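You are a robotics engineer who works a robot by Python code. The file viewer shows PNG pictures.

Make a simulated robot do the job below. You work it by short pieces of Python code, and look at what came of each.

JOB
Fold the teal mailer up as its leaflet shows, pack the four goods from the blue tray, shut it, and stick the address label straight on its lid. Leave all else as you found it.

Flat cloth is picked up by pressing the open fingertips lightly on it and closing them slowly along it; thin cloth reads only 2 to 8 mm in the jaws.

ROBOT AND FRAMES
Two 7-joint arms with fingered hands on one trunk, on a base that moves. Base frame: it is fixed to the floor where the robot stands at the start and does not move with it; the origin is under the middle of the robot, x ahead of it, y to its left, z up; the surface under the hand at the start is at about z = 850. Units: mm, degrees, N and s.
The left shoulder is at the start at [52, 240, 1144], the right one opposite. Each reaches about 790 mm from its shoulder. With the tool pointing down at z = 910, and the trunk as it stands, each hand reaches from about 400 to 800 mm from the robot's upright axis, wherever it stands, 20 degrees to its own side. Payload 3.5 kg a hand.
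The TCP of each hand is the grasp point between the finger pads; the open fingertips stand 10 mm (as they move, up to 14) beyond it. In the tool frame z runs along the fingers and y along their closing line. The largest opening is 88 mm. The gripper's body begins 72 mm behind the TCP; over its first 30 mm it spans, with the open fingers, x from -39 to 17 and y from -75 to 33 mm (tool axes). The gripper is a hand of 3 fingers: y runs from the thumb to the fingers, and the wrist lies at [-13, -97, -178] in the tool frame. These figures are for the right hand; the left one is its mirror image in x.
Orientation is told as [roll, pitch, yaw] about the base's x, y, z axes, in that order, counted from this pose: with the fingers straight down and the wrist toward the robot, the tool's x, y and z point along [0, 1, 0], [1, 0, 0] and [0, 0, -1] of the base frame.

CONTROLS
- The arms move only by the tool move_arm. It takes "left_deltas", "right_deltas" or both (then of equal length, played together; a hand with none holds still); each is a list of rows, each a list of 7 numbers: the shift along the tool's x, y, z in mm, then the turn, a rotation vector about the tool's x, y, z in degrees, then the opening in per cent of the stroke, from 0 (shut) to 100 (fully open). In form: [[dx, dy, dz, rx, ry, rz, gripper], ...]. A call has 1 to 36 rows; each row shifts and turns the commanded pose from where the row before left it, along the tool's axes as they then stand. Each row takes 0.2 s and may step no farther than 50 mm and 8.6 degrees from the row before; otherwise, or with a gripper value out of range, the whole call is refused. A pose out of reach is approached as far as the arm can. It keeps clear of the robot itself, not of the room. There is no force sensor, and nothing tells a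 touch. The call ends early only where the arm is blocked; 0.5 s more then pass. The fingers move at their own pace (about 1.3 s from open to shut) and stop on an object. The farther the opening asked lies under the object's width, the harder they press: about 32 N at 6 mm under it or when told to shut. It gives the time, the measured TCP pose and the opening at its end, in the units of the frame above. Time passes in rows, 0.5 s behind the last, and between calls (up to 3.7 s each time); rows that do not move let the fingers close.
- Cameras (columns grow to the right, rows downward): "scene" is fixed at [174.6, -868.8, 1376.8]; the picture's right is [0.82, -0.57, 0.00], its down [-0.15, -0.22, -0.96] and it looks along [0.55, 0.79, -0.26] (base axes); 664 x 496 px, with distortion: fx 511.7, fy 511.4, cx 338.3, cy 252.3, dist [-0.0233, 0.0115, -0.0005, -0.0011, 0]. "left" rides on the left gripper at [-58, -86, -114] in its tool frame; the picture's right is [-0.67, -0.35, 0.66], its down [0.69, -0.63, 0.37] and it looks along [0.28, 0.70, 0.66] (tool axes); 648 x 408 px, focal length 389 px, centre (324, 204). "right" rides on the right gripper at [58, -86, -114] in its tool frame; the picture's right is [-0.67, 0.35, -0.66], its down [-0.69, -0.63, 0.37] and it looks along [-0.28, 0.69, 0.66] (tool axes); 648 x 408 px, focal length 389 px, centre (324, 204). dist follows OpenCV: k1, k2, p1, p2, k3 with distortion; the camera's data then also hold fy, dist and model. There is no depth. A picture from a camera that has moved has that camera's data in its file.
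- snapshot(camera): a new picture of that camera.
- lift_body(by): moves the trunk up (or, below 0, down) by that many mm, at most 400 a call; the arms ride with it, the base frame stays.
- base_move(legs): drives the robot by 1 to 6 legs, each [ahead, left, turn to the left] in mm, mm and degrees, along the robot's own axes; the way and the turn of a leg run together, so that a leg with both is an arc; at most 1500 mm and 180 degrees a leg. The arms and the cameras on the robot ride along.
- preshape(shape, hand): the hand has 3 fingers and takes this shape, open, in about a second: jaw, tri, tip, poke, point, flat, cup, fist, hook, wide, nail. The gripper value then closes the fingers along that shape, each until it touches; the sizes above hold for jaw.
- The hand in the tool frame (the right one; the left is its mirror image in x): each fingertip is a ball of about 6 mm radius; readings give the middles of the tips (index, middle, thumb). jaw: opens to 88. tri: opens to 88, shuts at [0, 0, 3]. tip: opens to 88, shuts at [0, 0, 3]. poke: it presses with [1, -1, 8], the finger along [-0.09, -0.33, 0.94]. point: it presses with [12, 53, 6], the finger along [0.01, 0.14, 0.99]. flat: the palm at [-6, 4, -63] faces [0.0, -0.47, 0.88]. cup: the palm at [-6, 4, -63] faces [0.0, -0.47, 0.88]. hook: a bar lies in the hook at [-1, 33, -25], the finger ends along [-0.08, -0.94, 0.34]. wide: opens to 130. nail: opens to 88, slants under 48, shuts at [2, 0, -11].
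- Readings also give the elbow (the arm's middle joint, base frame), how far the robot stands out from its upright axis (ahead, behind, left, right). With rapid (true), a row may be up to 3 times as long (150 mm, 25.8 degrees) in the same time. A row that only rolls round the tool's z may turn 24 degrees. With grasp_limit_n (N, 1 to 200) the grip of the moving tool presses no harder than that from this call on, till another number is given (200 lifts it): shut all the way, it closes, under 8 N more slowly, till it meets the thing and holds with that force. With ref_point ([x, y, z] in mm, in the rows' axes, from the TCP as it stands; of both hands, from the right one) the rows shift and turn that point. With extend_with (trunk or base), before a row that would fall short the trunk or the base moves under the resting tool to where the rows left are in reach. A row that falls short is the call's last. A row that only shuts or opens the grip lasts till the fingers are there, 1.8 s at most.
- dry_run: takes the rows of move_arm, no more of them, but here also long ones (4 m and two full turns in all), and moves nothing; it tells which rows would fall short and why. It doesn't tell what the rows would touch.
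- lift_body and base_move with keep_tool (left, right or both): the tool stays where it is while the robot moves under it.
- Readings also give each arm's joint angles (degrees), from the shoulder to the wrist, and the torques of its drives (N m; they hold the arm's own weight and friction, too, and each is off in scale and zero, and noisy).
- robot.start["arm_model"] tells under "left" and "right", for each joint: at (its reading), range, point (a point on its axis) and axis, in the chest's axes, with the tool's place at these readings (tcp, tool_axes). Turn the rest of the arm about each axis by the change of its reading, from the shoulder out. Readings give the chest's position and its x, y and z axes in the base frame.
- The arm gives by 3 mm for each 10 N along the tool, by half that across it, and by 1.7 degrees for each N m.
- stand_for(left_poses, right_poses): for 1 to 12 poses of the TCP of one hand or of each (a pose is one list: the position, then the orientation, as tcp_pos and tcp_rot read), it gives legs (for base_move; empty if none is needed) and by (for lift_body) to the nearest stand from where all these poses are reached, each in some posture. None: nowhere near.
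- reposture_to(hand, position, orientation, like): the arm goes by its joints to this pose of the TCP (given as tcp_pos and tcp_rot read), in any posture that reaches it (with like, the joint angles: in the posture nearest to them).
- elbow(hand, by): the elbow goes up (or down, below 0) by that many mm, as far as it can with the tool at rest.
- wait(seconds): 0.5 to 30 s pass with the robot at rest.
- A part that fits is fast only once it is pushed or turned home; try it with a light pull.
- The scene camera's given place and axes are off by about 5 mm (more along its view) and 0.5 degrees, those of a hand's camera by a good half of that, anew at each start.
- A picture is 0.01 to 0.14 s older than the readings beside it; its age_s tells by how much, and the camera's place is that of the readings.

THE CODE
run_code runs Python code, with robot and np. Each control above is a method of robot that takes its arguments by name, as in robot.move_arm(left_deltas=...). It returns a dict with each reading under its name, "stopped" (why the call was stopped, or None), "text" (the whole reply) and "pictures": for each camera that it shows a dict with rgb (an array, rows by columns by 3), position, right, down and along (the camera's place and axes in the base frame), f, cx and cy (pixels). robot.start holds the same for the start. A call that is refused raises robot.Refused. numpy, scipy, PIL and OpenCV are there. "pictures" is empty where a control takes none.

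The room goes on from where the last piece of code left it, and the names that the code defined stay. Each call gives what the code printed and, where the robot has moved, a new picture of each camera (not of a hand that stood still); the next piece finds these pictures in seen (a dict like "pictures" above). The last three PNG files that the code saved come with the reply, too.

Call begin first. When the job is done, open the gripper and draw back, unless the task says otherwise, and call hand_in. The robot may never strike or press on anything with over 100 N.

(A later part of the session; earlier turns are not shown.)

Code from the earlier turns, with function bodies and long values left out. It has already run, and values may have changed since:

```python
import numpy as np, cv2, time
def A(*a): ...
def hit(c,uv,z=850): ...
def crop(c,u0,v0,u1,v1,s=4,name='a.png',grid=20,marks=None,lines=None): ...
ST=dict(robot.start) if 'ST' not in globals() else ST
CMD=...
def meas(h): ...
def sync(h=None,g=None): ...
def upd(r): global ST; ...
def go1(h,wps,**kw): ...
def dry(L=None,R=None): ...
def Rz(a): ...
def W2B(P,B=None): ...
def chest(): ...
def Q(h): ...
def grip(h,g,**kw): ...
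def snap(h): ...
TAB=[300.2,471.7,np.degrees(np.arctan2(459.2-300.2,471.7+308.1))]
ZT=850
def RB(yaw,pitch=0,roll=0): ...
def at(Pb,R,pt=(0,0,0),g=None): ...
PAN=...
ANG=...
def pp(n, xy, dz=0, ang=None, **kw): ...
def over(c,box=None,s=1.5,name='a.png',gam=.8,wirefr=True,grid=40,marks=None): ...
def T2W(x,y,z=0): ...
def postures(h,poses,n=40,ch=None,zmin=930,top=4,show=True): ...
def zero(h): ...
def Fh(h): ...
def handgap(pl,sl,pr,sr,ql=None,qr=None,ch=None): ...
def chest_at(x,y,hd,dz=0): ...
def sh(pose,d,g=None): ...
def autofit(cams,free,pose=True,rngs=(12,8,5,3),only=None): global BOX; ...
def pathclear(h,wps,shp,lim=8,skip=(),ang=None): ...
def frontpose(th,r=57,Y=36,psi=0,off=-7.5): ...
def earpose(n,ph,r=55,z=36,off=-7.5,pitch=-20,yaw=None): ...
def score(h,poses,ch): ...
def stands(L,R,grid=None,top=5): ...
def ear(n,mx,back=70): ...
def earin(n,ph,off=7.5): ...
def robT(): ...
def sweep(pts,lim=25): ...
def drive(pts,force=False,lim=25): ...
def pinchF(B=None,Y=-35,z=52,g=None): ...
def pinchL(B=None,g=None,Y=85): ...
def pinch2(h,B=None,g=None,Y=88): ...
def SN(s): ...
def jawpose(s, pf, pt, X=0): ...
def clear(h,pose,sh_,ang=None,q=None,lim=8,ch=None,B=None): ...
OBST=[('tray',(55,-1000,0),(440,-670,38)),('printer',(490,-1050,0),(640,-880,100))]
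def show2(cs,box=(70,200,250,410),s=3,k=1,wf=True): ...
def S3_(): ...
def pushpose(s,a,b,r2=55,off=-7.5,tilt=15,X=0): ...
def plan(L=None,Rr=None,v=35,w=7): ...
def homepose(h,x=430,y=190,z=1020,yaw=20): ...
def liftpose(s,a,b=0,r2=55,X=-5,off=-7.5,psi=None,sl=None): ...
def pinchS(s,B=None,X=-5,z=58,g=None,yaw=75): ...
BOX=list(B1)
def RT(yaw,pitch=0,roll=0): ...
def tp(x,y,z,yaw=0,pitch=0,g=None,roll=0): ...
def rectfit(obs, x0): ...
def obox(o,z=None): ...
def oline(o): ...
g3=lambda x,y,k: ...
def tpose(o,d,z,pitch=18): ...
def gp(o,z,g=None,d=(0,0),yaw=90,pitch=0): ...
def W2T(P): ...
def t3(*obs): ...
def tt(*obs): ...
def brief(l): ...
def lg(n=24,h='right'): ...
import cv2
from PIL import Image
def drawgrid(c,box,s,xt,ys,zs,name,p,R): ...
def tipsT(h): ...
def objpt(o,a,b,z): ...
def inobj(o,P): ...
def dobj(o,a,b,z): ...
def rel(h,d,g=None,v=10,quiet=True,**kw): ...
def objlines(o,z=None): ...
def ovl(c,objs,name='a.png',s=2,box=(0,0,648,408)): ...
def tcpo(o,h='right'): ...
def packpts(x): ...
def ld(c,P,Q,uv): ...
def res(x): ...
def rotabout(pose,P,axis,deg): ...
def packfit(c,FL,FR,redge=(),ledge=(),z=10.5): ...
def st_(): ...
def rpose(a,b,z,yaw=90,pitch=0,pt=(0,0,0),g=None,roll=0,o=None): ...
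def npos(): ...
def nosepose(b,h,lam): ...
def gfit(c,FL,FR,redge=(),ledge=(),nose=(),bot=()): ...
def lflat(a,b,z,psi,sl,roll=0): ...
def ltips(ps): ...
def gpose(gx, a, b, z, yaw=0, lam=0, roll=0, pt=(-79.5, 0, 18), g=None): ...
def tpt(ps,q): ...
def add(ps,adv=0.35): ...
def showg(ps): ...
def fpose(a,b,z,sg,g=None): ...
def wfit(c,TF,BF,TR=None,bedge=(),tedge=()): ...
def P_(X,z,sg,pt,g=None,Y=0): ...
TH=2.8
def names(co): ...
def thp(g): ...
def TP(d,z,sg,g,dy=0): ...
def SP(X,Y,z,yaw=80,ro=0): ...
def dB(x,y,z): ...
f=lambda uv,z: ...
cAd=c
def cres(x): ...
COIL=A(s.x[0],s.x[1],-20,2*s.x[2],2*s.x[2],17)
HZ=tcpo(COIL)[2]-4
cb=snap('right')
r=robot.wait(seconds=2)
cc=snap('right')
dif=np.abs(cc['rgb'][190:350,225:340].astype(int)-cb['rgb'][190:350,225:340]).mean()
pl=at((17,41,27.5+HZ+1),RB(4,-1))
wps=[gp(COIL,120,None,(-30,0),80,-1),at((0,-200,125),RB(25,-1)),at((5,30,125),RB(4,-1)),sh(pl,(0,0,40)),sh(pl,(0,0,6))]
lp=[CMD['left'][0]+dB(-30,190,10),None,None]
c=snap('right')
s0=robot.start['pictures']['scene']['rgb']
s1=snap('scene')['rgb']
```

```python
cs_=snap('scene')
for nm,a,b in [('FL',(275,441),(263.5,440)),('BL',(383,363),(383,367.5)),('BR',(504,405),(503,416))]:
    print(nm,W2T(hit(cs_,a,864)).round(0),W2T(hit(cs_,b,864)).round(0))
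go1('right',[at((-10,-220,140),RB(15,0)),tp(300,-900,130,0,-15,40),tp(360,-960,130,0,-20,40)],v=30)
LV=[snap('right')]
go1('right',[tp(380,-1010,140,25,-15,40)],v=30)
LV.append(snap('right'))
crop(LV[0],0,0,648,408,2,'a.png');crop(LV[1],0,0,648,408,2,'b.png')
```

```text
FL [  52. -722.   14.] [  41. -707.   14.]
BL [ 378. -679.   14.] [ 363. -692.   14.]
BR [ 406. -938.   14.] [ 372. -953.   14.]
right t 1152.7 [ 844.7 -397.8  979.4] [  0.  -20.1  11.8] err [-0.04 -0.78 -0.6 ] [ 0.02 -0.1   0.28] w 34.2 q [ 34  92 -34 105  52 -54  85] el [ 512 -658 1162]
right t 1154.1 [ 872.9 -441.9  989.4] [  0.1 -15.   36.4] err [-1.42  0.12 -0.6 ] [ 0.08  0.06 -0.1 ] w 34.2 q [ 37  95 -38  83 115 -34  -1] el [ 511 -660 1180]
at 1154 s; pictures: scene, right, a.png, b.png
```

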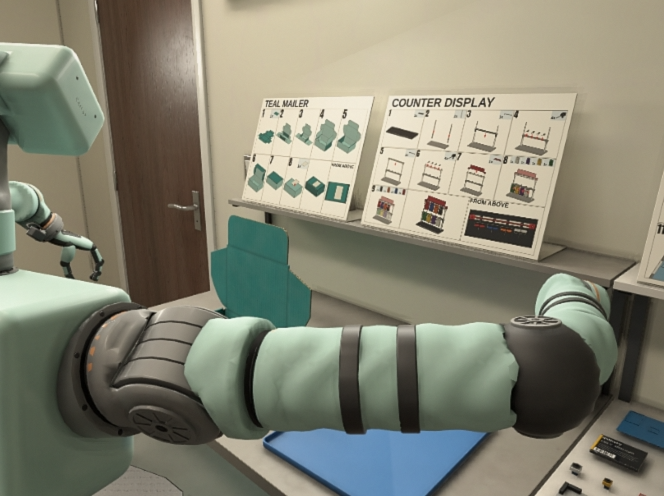

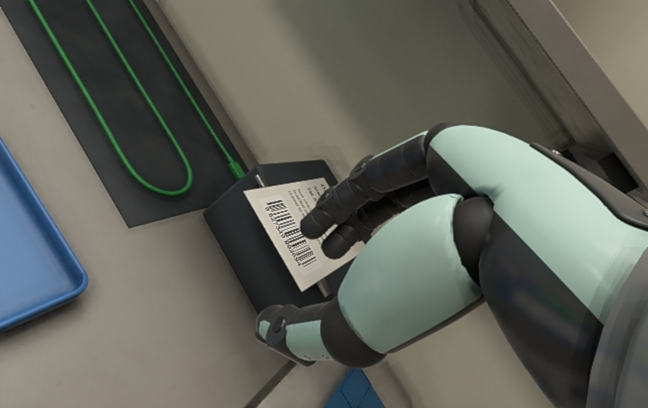

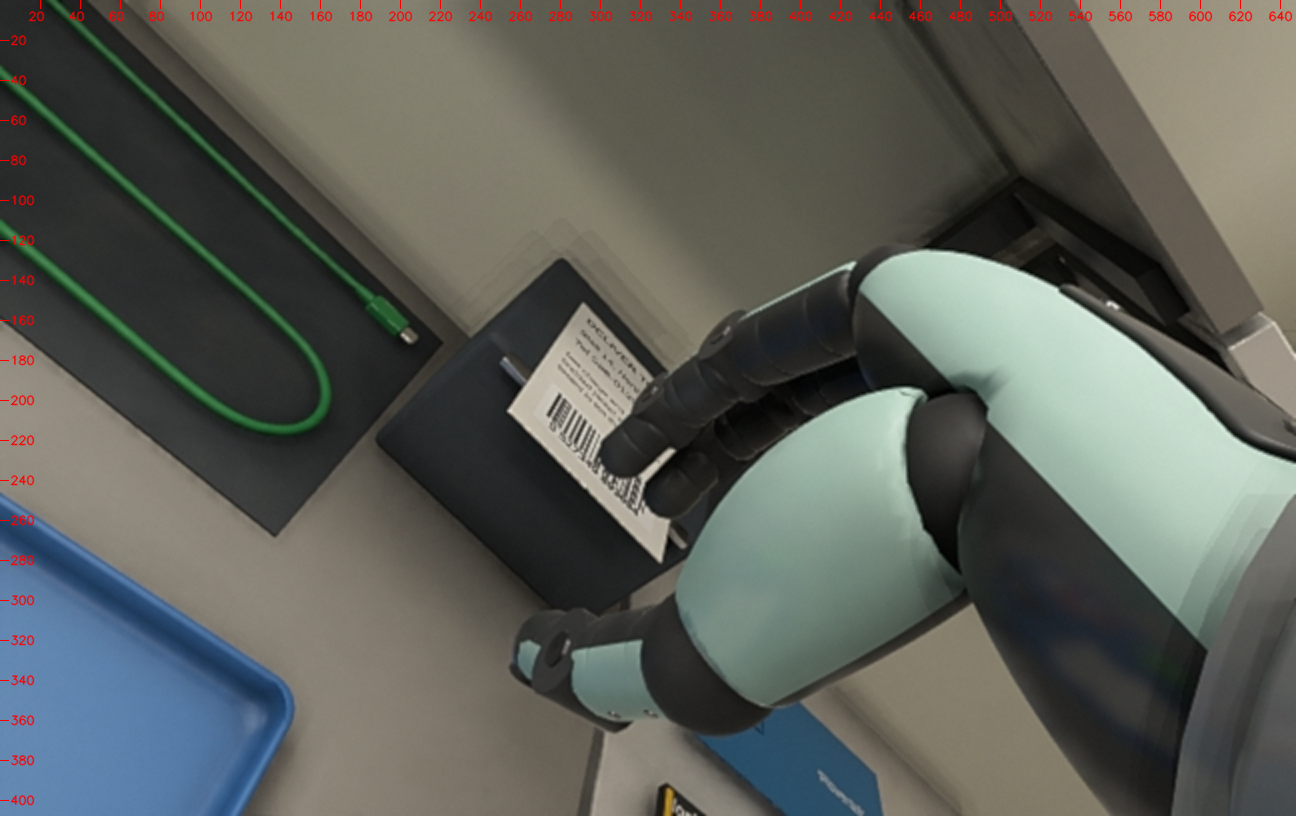

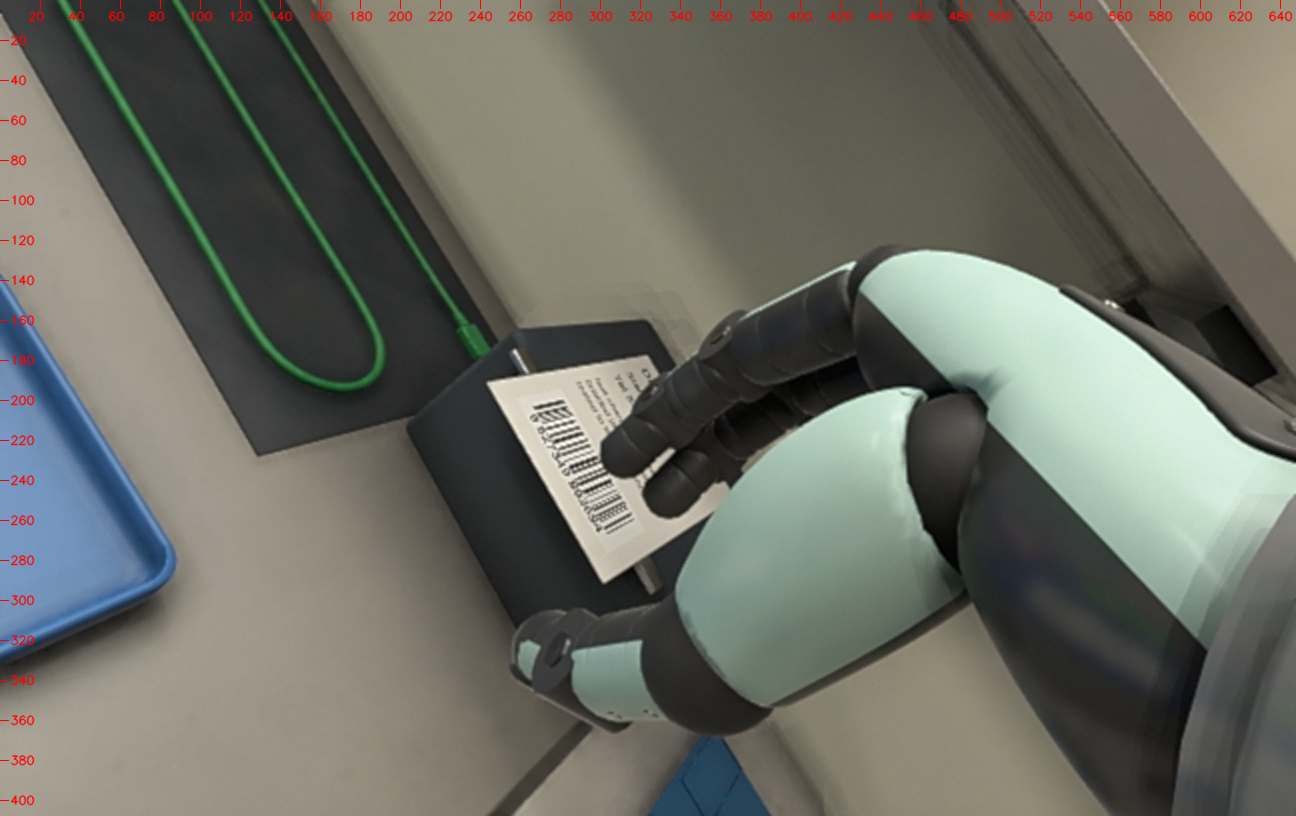

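```python
print('FL',tt((LV[0],(253.5,205.5)),(LV[1],(243.5,190.5)),(cAd,(455,352)),(cs_,(521,366))))
print('FR',tt((LV[0],(331,281)),(LV[1],(302,292)),(cs_,(563,381))))
print('BL',tt((LV[0],(291,151)),(LV[1],(323.5,177.5)),(cAd,(503,335)),(cs_,(553,347))))
print('rollL',tt((LV[0],(252,178)),(LV[1],(257,174)),(cAd,(461,334))),'rollR',tt((LV[0],(342,273)),(LV[1],(327,296)),(cs_,(576,379))))
print('pr FL bottom',tt((LV[0],(188,220)),(LV[1],(204,214))),'top BL',tt((LV[0],(281,129)),(LV[1],(324,160))), 'top FL',tt((LV[0],(240,165)),(LV[1],(258,165))))
crop(cs_,505,330,615,420,8,'a.png',grid=10)
```

```text
FL (array([ 454.43, -943.96,   76.67]), ([array([-1.5, -0.2]), array([-3.8, -1.4]), array([0.8, 1.1]), array([ 1.4, -0.6])],))
FR (array([  451.64, -1020.12,    76.77]), ([array([-0.5,  1.1]), array([-1.5, -0.8]), array([ 0.6, -0.6])],))
BL (array([ 578.31, -950.73,   72.33]), ([array([-1.2,  0. ]), array([0.5, 0.9]), array([ 1.2, -0. ]), array([-0.3, -0. ])],))
rollL (array([ 485.16, -934.48,   73.68]), ([array([-0.8,  0.4]), array([0. , 0.4]), array([ 0.9, -0.3])],)) rollR (array([  476.53, -1032.98,    74.33]), ([array([0.4, 0.3]), array([-0.9, -0.8]), array([0.3, 0. ])],))
pr FL bottom (array([ 495.48, -927.03,    0.82]), ([array([-0.,  0.]), array([ 0., -0.])],)) top BL (array([ 600.99, -932.16,   72.59]), ([array([-0.,  0.]), array([ 0., -0.])],)) top FL (array([ 503.89, -923.52,   65.82]), ([array([ 0.5, -0.8]), array([-0.6,  0.6])],))
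at 1154 s; pictures: a.png
```

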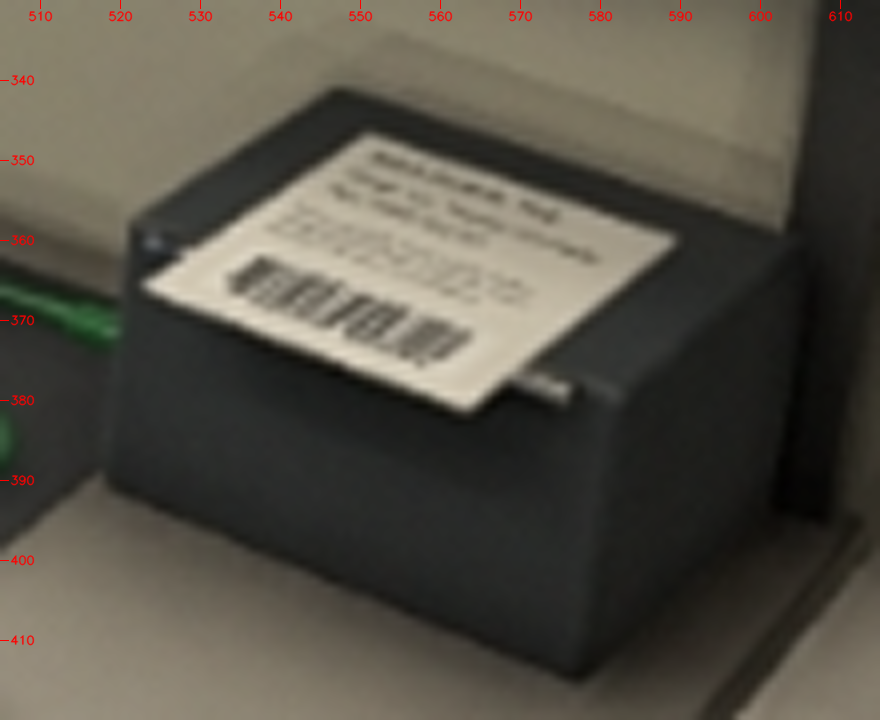

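```python
import inspect
print(BOX, ANG)
print(robT())
for h in ['left','right']:
    print(h, Q(h), meas(h))
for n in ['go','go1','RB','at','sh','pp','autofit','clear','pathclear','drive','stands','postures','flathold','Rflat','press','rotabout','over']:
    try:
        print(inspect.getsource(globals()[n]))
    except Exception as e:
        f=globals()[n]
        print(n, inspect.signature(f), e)
```

```text
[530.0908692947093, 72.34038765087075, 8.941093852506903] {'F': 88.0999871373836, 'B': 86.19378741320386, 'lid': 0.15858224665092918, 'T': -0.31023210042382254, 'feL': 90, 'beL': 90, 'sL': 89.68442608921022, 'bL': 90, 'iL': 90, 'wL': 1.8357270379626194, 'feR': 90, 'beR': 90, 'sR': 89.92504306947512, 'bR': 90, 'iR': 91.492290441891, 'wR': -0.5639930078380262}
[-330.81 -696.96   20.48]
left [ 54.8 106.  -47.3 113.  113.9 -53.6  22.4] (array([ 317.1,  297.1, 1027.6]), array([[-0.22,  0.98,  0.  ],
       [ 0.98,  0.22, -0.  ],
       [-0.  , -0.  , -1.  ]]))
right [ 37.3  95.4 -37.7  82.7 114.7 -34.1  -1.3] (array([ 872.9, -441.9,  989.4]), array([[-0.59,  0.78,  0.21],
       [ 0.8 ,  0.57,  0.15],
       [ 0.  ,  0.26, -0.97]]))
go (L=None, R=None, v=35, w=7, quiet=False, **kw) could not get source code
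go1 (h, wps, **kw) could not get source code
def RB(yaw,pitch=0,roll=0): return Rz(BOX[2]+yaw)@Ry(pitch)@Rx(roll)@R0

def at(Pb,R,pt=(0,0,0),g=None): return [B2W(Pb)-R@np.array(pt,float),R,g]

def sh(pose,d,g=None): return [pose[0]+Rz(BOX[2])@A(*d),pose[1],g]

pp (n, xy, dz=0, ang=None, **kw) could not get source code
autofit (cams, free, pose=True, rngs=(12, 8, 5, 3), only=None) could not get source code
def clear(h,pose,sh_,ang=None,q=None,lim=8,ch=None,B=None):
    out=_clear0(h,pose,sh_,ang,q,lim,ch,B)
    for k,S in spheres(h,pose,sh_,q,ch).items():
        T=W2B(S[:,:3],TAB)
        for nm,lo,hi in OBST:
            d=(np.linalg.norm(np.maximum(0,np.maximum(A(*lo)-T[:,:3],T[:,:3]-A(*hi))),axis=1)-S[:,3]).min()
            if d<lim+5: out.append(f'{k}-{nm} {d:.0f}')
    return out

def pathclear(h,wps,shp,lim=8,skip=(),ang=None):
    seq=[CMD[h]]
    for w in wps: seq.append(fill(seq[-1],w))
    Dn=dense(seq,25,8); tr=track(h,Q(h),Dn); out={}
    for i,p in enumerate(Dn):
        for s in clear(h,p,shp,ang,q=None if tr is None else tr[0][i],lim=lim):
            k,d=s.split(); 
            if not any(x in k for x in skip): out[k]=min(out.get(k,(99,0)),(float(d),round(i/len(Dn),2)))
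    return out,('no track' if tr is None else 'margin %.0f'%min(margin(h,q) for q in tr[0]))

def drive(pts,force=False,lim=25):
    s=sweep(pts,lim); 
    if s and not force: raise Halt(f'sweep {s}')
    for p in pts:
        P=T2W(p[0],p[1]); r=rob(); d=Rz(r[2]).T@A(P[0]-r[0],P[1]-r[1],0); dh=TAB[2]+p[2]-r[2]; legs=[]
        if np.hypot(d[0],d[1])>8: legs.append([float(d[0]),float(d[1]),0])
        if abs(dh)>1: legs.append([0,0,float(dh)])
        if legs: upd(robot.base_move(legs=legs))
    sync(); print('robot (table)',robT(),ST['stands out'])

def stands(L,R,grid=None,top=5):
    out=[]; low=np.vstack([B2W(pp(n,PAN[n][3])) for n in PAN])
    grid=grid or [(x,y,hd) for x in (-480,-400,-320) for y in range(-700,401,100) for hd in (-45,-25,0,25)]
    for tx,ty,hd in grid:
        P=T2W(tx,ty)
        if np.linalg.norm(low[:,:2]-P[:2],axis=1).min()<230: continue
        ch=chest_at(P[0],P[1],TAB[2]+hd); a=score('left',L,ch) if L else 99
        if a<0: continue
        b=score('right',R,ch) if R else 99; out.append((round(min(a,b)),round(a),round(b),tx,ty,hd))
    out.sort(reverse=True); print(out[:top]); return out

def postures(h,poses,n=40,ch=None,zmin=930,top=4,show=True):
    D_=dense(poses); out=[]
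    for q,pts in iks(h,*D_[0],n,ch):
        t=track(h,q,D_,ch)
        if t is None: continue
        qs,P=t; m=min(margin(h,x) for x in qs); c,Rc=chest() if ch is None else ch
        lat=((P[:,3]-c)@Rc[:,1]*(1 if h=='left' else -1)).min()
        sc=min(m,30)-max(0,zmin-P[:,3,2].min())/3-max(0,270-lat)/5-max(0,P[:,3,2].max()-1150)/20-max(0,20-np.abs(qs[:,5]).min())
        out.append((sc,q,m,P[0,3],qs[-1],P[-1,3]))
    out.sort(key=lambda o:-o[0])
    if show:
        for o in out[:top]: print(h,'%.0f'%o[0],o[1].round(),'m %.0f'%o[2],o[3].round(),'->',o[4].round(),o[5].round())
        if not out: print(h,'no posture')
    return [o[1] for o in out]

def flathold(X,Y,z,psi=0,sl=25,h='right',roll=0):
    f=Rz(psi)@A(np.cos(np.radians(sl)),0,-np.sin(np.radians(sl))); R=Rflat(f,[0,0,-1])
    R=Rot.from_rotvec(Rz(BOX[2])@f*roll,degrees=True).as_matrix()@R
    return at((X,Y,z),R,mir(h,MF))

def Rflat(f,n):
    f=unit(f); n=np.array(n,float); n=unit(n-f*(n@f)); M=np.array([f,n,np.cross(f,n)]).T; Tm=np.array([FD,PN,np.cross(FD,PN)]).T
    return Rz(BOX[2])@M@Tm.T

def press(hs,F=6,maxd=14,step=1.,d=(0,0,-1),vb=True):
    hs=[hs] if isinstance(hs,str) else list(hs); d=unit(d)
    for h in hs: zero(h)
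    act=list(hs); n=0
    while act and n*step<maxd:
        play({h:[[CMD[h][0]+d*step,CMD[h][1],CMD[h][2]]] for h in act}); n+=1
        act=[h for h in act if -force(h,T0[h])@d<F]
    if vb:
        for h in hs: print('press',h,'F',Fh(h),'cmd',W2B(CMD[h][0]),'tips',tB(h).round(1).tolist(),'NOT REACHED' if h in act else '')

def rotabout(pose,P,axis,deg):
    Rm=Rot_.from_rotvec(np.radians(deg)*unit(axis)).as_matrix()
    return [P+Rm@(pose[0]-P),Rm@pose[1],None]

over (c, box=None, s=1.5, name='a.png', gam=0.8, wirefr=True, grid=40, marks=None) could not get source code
at 1154 s; pictures: none, as the robot has not moved
```

```python
from PIL import Image
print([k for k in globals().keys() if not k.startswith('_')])
print(seen.keys())
r=robot.snapshot(camera='scene')
Image.fromarray(r['pictures']['scene']['rgb']).resize((1328,992),Image.LANCZOS).save('a.png')
r2=robot.snapshot(camera='left')
Image.fromarray(r2['pictures']['left']['rgb']).resize((1296,816),Image.LANCZOS).save('b.png')
for n in PAN: print(n, PAN[n])
```

```text
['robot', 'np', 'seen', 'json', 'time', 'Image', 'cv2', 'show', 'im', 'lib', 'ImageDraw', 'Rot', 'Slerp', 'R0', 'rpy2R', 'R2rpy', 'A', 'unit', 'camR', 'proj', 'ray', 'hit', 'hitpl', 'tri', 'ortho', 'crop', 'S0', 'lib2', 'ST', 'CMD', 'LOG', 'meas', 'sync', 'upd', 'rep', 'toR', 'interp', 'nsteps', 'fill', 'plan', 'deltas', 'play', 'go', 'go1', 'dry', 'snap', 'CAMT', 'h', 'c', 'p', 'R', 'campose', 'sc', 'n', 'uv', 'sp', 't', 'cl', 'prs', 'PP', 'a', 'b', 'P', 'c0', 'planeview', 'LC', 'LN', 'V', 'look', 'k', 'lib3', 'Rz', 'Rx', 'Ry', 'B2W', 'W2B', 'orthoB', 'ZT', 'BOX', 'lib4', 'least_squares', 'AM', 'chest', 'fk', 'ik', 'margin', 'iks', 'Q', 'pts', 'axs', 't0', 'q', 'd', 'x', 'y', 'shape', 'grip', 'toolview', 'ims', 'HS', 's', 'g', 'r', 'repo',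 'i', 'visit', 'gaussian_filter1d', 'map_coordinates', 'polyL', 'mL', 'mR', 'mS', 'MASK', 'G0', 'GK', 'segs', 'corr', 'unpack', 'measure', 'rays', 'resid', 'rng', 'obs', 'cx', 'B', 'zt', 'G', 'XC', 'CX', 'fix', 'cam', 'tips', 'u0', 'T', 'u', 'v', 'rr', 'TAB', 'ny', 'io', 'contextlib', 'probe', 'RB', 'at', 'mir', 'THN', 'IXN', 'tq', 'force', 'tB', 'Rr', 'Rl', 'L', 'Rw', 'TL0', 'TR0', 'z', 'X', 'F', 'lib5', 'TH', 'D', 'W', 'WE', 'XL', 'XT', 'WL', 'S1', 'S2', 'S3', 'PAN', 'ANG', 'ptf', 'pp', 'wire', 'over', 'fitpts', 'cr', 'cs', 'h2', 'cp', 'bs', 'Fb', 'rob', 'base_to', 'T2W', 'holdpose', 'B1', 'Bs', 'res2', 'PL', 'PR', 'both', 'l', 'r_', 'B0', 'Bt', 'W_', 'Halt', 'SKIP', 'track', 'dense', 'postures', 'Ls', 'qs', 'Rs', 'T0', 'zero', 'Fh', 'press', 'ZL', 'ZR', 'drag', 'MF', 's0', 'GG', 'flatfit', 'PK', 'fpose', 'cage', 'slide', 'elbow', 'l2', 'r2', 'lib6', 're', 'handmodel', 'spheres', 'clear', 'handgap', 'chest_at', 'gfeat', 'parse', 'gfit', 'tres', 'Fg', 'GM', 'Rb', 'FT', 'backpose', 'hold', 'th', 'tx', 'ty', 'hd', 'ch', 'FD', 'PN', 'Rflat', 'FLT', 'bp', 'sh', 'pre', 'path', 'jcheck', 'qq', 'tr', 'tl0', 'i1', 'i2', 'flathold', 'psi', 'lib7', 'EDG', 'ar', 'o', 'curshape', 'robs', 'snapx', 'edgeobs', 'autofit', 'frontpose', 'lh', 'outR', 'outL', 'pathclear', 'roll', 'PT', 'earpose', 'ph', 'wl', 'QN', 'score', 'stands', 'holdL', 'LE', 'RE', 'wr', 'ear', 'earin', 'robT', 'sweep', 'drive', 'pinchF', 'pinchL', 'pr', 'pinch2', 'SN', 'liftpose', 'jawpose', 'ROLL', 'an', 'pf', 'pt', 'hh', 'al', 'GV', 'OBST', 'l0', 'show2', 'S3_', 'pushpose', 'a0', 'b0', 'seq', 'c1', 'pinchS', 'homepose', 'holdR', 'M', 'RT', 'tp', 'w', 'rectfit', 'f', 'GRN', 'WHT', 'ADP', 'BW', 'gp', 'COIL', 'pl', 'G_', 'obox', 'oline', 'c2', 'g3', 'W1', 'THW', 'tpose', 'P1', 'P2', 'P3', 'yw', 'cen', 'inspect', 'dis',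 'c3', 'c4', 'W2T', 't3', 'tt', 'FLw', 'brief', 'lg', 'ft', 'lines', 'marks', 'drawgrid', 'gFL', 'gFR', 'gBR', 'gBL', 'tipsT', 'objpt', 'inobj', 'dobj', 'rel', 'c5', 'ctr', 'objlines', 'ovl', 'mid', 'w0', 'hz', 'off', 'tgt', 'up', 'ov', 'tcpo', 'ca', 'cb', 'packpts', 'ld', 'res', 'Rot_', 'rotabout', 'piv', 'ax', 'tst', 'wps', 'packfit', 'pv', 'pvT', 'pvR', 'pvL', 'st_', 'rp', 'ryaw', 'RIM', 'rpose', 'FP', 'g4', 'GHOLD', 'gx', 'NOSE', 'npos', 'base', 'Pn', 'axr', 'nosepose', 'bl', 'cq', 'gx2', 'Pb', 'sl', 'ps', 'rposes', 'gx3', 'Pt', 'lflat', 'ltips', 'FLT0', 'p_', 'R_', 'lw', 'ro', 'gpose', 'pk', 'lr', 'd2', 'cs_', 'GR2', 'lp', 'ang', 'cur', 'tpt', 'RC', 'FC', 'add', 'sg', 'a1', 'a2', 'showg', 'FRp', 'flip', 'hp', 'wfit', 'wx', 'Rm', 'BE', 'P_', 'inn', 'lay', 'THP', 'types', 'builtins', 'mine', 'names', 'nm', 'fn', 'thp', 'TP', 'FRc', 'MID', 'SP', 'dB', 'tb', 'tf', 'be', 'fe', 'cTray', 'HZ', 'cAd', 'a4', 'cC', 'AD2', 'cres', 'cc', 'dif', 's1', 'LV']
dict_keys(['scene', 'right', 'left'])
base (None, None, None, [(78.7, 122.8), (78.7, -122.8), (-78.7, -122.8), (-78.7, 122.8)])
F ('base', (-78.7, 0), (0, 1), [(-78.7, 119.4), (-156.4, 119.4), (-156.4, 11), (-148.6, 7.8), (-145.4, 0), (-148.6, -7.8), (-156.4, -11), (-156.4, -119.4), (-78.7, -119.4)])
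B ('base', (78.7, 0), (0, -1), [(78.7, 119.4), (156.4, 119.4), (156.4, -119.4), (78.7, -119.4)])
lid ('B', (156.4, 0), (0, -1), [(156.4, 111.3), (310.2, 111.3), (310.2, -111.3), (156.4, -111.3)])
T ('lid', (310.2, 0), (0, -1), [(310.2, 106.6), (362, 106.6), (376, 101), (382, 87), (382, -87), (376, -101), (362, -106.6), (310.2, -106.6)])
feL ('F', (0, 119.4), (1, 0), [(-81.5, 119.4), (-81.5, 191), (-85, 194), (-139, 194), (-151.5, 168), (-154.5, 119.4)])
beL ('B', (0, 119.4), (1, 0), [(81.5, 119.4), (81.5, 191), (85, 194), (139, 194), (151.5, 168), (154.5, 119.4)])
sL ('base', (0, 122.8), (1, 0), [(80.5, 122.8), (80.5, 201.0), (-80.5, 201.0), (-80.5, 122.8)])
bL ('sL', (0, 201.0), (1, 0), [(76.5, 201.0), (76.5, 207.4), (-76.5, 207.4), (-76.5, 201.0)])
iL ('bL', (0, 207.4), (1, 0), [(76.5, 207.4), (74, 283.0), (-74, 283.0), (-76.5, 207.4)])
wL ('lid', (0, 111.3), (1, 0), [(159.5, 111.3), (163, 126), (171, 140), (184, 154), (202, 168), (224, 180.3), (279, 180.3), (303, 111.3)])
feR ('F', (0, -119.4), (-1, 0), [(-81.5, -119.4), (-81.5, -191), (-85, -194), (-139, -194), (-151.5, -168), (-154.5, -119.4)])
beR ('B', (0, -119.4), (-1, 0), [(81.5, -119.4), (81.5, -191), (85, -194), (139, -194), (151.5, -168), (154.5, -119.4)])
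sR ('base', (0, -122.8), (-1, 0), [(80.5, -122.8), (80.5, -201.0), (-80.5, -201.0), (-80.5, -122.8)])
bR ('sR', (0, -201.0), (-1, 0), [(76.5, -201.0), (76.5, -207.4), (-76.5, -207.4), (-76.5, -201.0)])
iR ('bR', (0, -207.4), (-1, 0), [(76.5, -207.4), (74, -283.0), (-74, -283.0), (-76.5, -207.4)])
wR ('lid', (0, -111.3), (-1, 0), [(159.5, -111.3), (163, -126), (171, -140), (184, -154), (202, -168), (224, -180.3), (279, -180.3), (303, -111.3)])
at 1154 s; pictures: a.png, b.png
```

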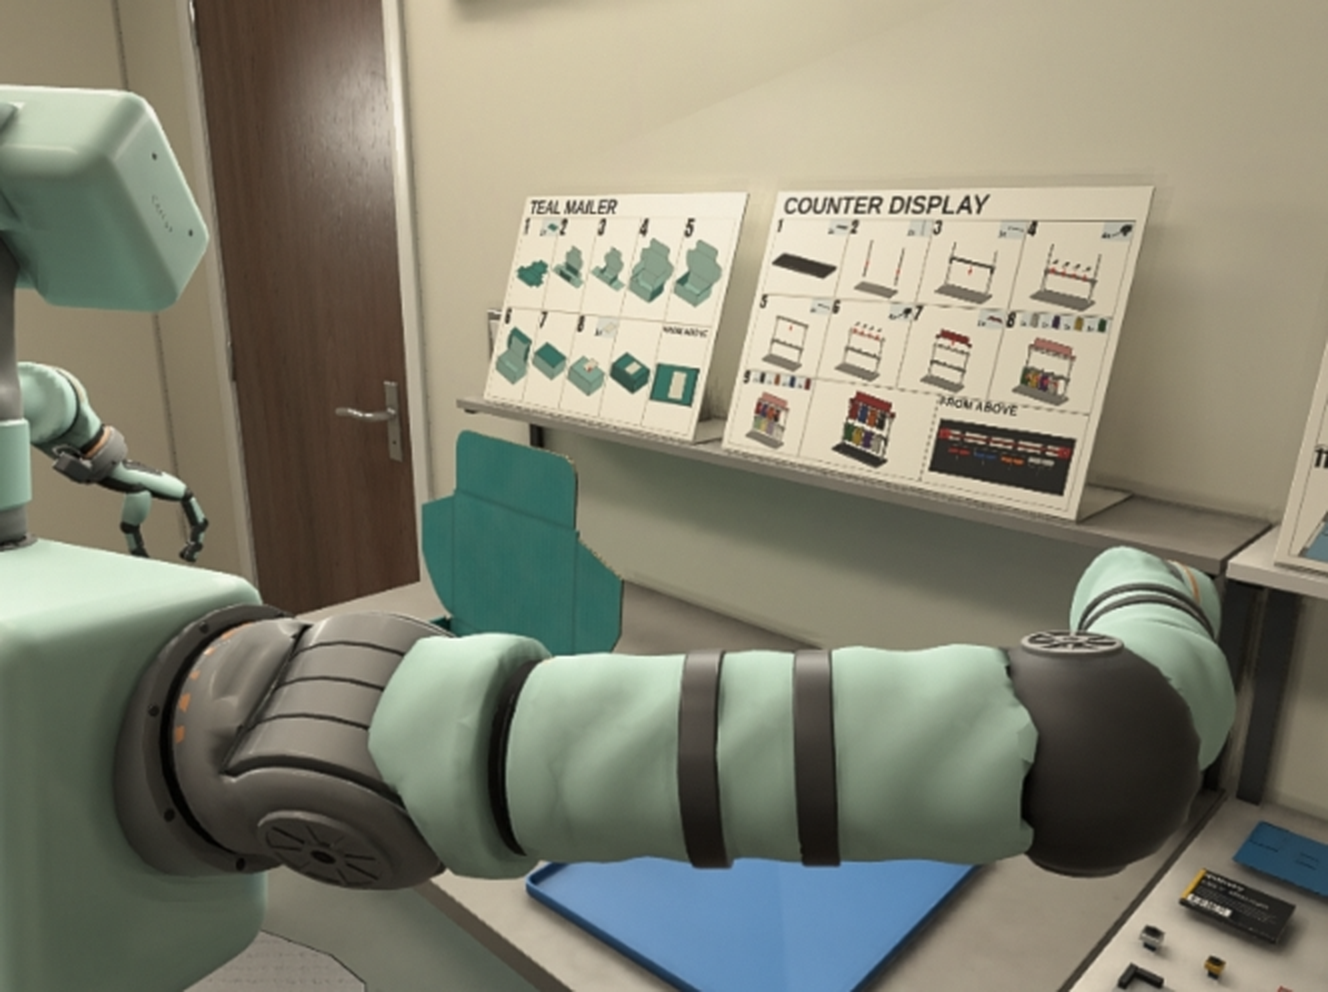

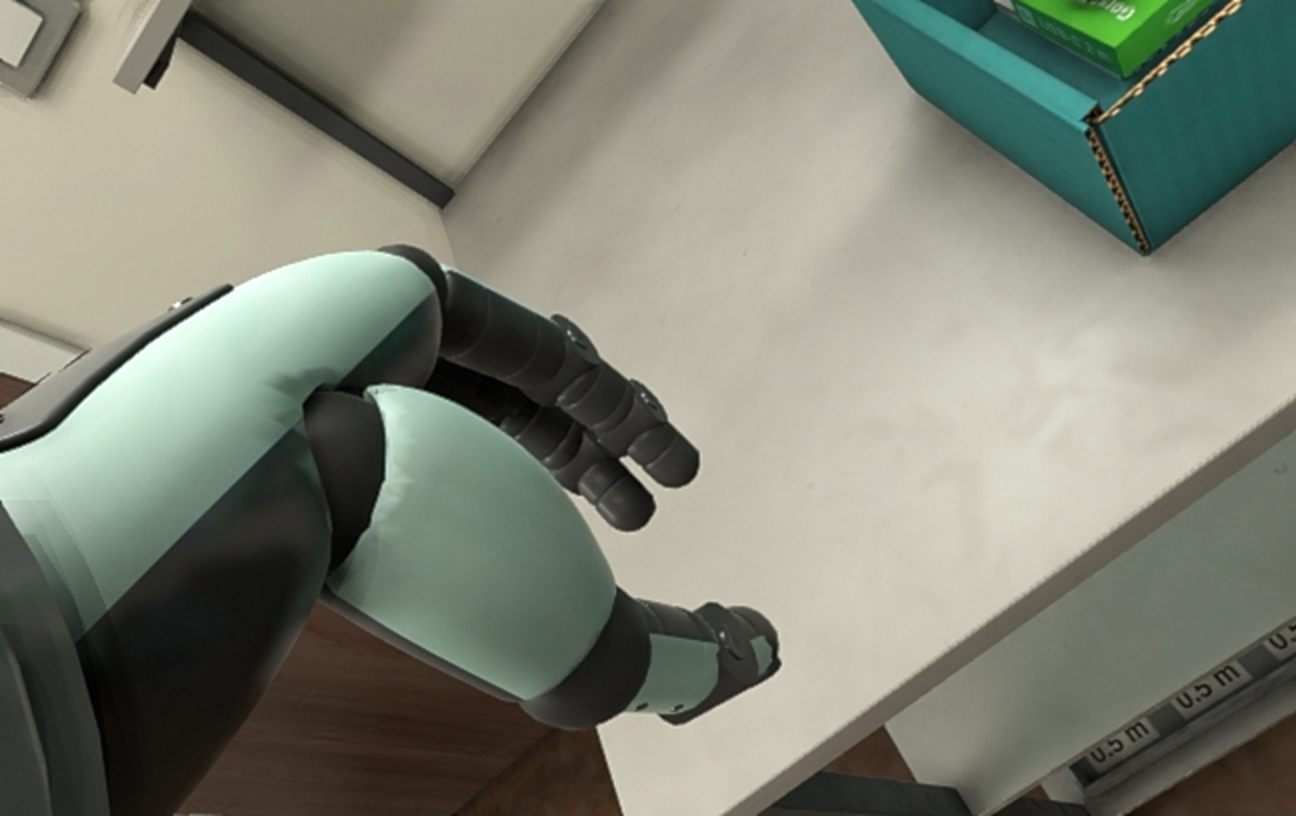

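```python
for j in robot.start['arm_model']['right']['joints'] if isinstance(robot.start['arm_model']['right'],dict) and 'joints' in robot.start['arm_model']['right'] else [robot.start['arm_model']['right']]:
    print(j)
print(OBST)
print(tipsT('right'), ST.keys())
sync()
w=[tp(320,-920,110,20,0,15)]
print(pathclear('right',w,40))
go1('right',w)
print(Q('right'),tipsT('right'))
c=snap('right')
crop(c,0,0,648,408,2,'a.png')
```

```text
{'at': [111.71, 45.43, -87.93, 130.3, -146.8, 101.98, -99.01], 'range': [[-66.0, 170.0], [-23.0, 147.0], [-147.0, 147.0], [2.0, 144.0], [-164.0, 164.0], [-164.0, 164.0], [-172.0, 172.0]], 'point': [[37.0, -174.5, 0.7], [55.4, -233.8, 26.7], [129.3, -266.0, 67.6], [313.9, -315.0, 161.3], [321.2, -221.9, 139.3], [281.6, -43.3, 73.7], [320.6, -43.2, 34.9]], 'axis': [[-0.0006, -0.9557, 0.2943], [0.3721, -0.2734, -0.887], [0.8174, -0.3562, 0.4527], [-0.3878, 0.241, 0.8897], [-0.2039, 0.9189, -0.3377], [-0.2473, 0.1369, -0.9592], [0.71, 0.0016, -0.7042]], 'slides': [False, False, False, False, False, False, False], 'tcp': [402.9, -30.3, -88.4], 'tool_axes': [[-0.0007, 1.0, 0.0015], [0.9897, 0.0005, 0.1432], [0.1432, 0.0016, -0.9897]]}
[('tray', (55, -1000, 0), (440, -670, 38)), ('printer', (490, -1050, 0), (640, -880, 100))]
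[[  396.98  -996.01   142.09]
 [  404.36 -1007.47   140.91]
 [  358.13 -1019.65   130.7 ]] dict_keys(['stopped', 'text', 'time', 'left_tcp_pos', 'left_tcp_rot', 'left_width', 'left_shape', 'left_fingertips', 'left_joint angles', 'left_joint torques', 'left_elbow', 'right_tcp_pos', 'right_tcp_rot', 'right_width', 'right_shape', 'right_fingertips', 'right_joint angles', 'right_joint torques', 'right_elbow', 'trunk travel left (down, up)', 'robot x, y, heading', 'stands out', 'chest position', 'chest axes', 'pictures', 'arm_model', "left joints allow a turn about the tool's z of", "right joints allow a turn about the tool's z of", 'left hand out of reach, approached as far as the arm can', 'right hand out of reach, approached as far as the arm can'])
({}, 'margin 44')
right t 1155.3 [ 797.3 -366.1  958.2] [-0.2  0.1 31.3] err [-0.25 -0.28 -1.8 ] [-0.22 -0.02 -0.22] w 14.7 q [ 49  92 -46 101  91 -57  46] el [ 531 -642 1178]
[ 49.4  92.1 -46.4 100.6  91.1 -56.8  45.6] [[ 325.59 -912.69  105.67]
 [ 334.16 -924.71  105.01]
 [ 311.23 -922.1   107.51]]
at 1155 s; pictures: scene, right, a.png
```

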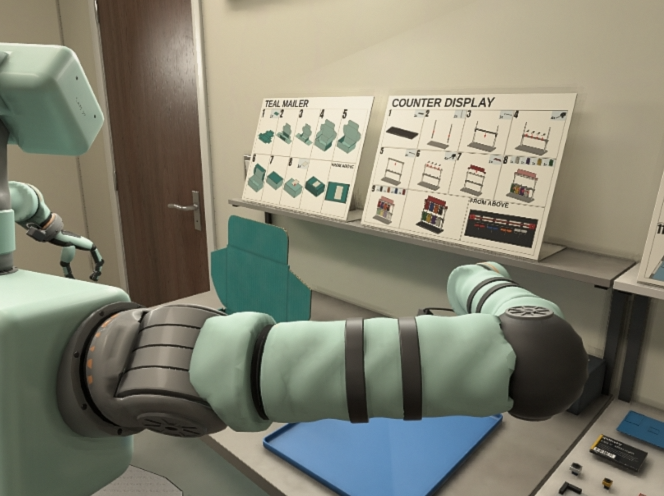

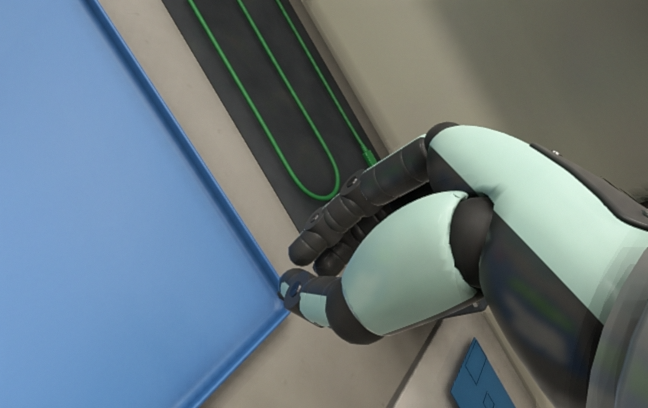

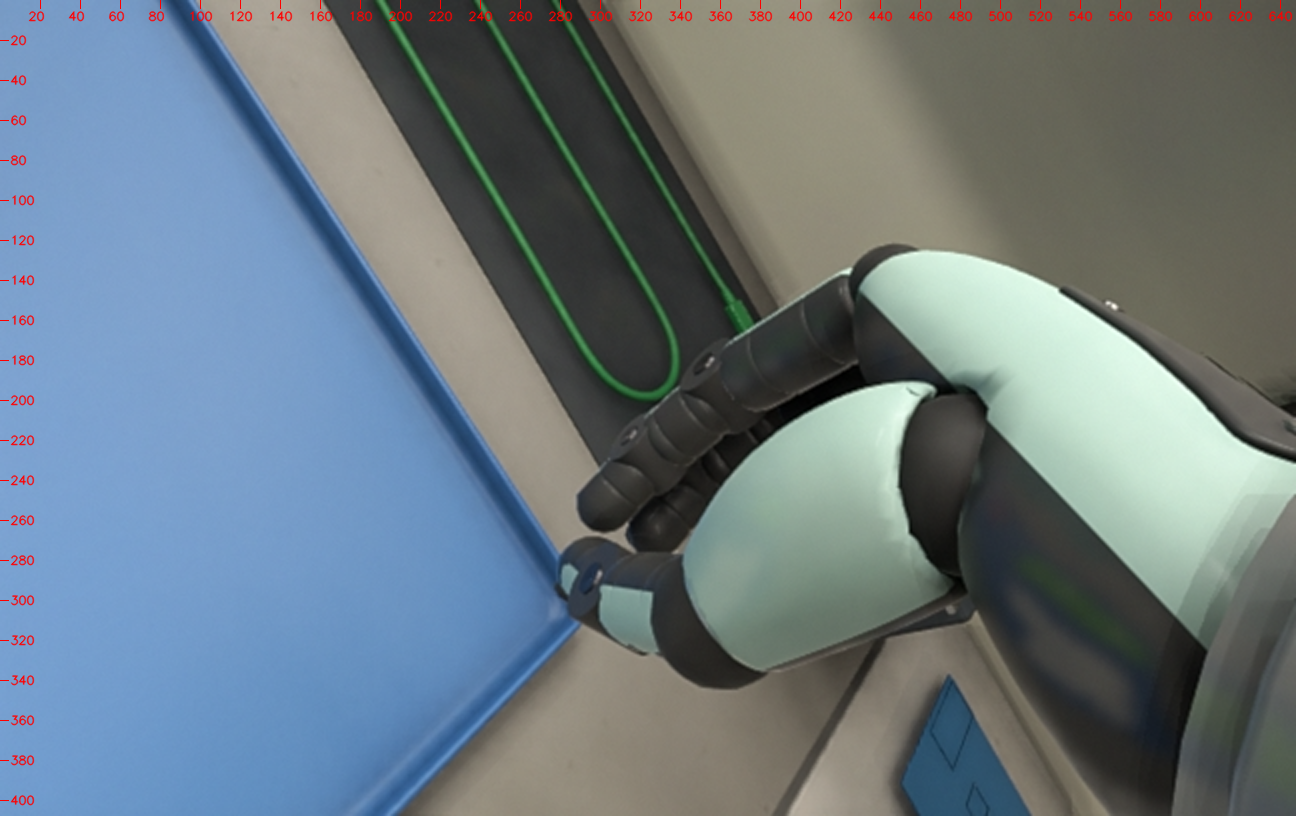

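```python
for uv in [(100,0),(200,152),(278,273),(196,408),(270,327)]: print(W2T(hit(c,uv,ZT+15)))
for uv in [(162,0),(290,215)]: print('mat',W2T(hit(c,uv,ZT+1)))
go1('right',[tp(325,-915,60,0,-20,30)],quiet=True)
sync('right'); print(tipsT('right'))
zt_=tipsT('right')[:2,2].min()
go1('right',[[CMD['right'][0]+A(0,0,-(zt_-13.5)),None,None]],v=15,quiet=True); print(tipsT('right'))
```

```text
[ 366.76 -722.55   15.  ]
[ 372.15 -834.41   15.  ]
[ 375.57 -927.99   15.  ]
[ 289.47 -956.89   15.  ]
[ 349.26 -951.5    15.  ]
mat [ 425.66 -709.01    1.  ]
mat [ 425.   -899.69    1.  ]
[[ 343.9  -913.56   62.57]
 [ 344.65 -927.56   63.18]
 [ 307.27 -918.81   49.17]]
[[ 342.5  -909.75   21.19]
 [ 343.29 -923.74   21.82]
 [ 309.87 -914.7    11.2 ]]
at 1158 s; pictures: scene, right
```

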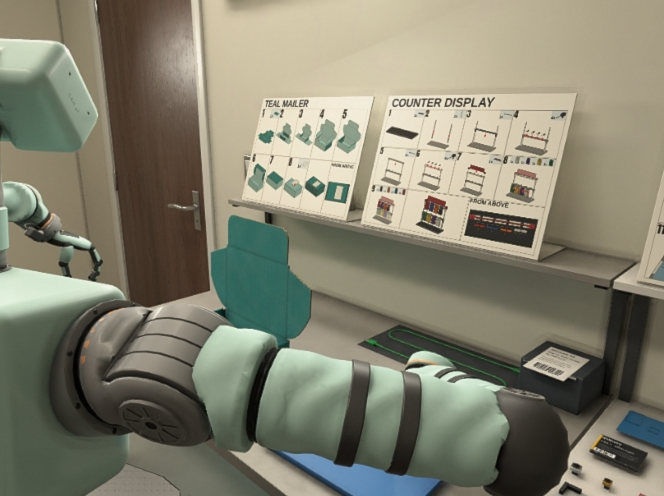

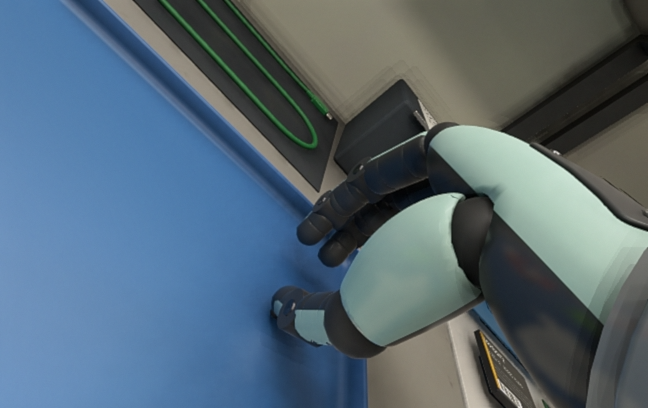

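```python
go1('right',[[CMD['right'][0]+A(0,0,30),None,None]],v=15,quiet=True)
go1('right',[tp(325,-910,40,0,3,30)],quiet=True); sync('right'); T_=tipsT('right'); print(T_)
rel('right',A(0,0,-(T_[:,2].min()-12.5)),None,10); print(tipsT('right'))
x0=tipsT('right')[:2,0].max()
rel('right',Rz(TAB[2])@A(382-x0,0,0),None,6); print(tipsT('right'))
go1('right',[[CMD['right'][0]+Rz(TAB[2])@A(-15,0,0),None,None],tp(320,-920,130,20,0,30)],quiet=True)
c=snap('right'); crop(c,0,0,648,408,2,'a.png')
```

```text
[[ 344.9  -900.86   38.51]
 [ 345.86 -914.86   38.69]
 [ 305.47 -905.68   40.51]]
[[ 343.08 -902.84   11.03]
 [ 344.03 -916.84   11.24]
 [ 303.64 -907.66   12.97]]
[[ 381.77 -903.24   11.66]
 [ 382.1  -917.84   10.9 ]
 [ 342.34 -908.13   13.54]]
at 1165 s; pictures: scene, right, a.png
```

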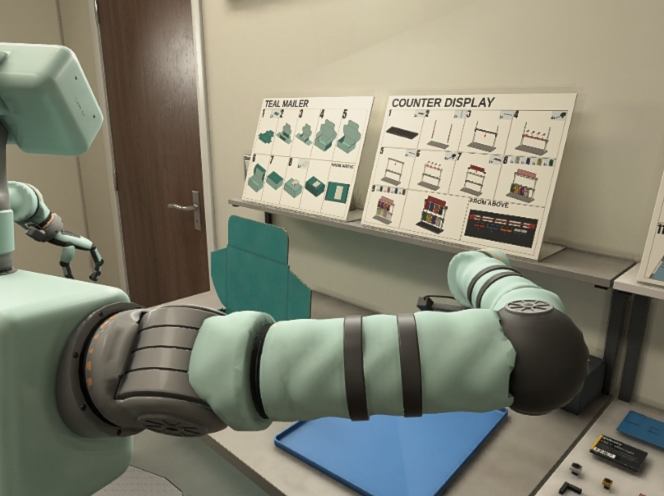

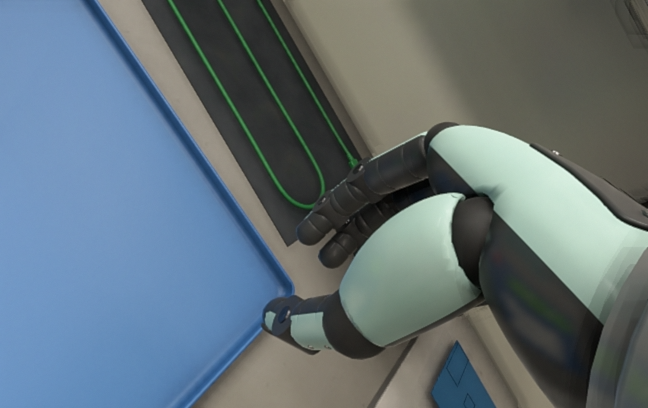

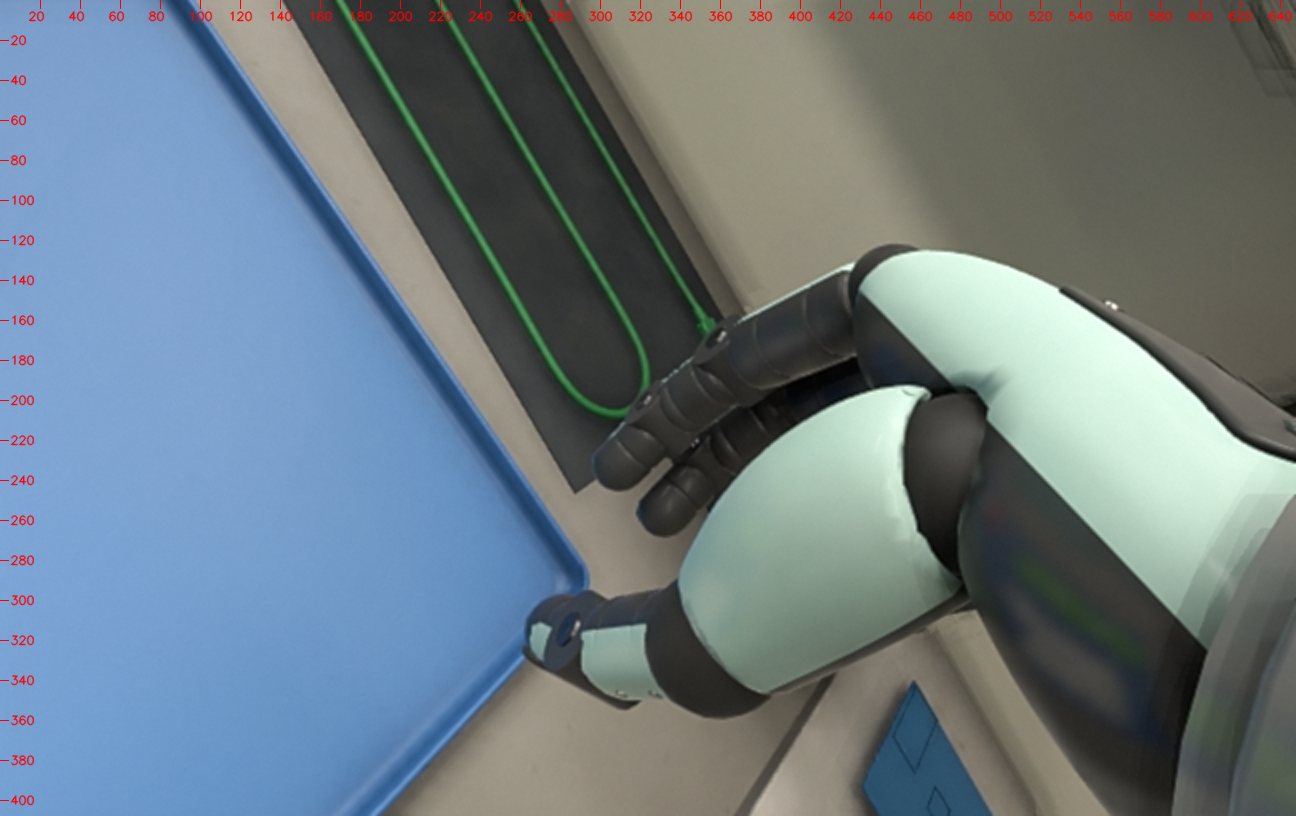

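```python
for uv in [(100,0),(200,146),(292,284),(194,408),(262,335)]: print(W2T(hit(c,uv,ZT+15)))
print(pp('wR',(251,-161.3),0), pp('wR',(251,-161.3),-2.8), pp('wR',(251,-161.3),0,wR=90), pp('lid',(156.4,0),0), pp('base',(0,0),0),pp('T',(382,0),0,T=90),TH)
def Rwing(h,gam,tilt=0):
    s=1 if h=='right' else -1; g=np.radians(gam)
    y=A(np.sin(g),-s*np.cos(g),0); z=A(np.cos(g),s*np.sin(g),0)
    z=z*np.cos(np.radians(tilt))+A(0,0,-1)*np.sin(np.radians(tilt))
    return Rz(BOX[2])@np.array([np.cross(y,z),y,z]).T
def wingpt(h,th,r=50,dz=0,Xb=251):
    n='wR' if h=='right' else 'wL'; s=-1 if h=='right' else 1
    return pp(n,(Xb,s*(111.3+r)),dz,**{n:th})
def wingpose(h,th,gam,g=None,r=50,tilt=15,dz=0,pt=(0,0,3)):
    return at(wingpt(h,th,r,dz),Rwing(h,gam,tilt),pt,g)
seqW=[(0,80),(25,65),(50,48),(75,33),(112,30)]
WLs=[wingpose('left',t,g)[:2] for t,g in seqW]; WRs=[wingpose('right',t,g)[:2] for t,g in seqW]
o=stands(WLs,WRs,[(x,y,hd) for x in (-560,-500,-440,-380,-320) for y in (-450,-410) for hd in (-3,)],top=10)
for a,b in zip(WLs,WRs): print(handgap(a,30,b,30))
```

```text
[ 384.37 -705.54   15.  ]
[ 393.09 -824.5    15.  ]
[ 399.96 -944.7    15.  ]
[ 298.22 -962.74   15.  ]
[ 356.8  -958.07   15.  ]
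[  90.37 -161.3   173.31] [  93.16 -161.27  173.13] [  39.98 -111.3   176.52] [83.86  0.   78.93] [0.  0.  1.4] [ 21.99   0.   236.98] 2.8
[(20, 21, 20, -500, -450, -3), (20, 20, 20, -500, -410, -3), (15, 16, 15, -440, -450, -3), (15, 15, 15, -440, -410, -3), (10, 10, 10, -380, -450, -3), (9, 9, 9, -380, -410, -3), (5, 5, 5, -320, -410, -3), (4, 4, 8, -320, -450, -3)]
(305, 'thumb', 'thumb')
(286, 'thumb', 'thumb')
(250, 'thumb', 'thumb')
(164, 'cam', 'cam')
(86, 'cam', 'cam')
at 1165 s; pictures: none, as the robot has not moved
```

```python
P=T2W(-500,-420); ch=chest_at(P[0],P[1],TAB[2]-2.6)
postures('left',WLs,ch=ch); postures('right',WRs,ch=ch)
print(ST['trunk travel left (down, up)'], chest())
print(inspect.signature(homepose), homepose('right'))
print(ST['stands out'])
```

```text
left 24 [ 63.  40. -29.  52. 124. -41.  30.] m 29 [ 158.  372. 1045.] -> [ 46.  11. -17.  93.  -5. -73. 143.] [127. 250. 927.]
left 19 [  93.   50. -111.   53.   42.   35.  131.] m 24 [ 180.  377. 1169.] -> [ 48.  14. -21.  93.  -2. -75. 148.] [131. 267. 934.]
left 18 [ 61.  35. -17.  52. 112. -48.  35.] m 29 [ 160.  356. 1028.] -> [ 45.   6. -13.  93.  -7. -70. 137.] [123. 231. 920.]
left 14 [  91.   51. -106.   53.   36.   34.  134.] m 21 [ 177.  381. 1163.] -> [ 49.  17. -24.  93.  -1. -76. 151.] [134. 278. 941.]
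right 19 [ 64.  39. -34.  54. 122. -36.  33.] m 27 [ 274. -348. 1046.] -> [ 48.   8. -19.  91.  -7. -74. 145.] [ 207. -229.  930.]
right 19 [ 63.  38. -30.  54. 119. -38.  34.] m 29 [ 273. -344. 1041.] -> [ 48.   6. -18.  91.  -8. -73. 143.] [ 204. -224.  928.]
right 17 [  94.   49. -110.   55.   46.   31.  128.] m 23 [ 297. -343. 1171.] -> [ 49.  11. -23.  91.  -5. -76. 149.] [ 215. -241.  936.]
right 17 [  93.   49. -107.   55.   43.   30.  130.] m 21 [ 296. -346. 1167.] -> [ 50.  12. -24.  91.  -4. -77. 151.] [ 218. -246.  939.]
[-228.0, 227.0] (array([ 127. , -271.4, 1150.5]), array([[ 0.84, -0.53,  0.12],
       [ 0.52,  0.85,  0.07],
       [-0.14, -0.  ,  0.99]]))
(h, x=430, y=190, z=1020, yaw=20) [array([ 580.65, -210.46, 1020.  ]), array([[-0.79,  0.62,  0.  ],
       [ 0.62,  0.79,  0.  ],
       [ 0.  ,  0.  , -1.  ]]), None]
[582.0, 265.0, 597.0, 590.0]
at 1165 s; pictures: none, as the robot has not moved
```

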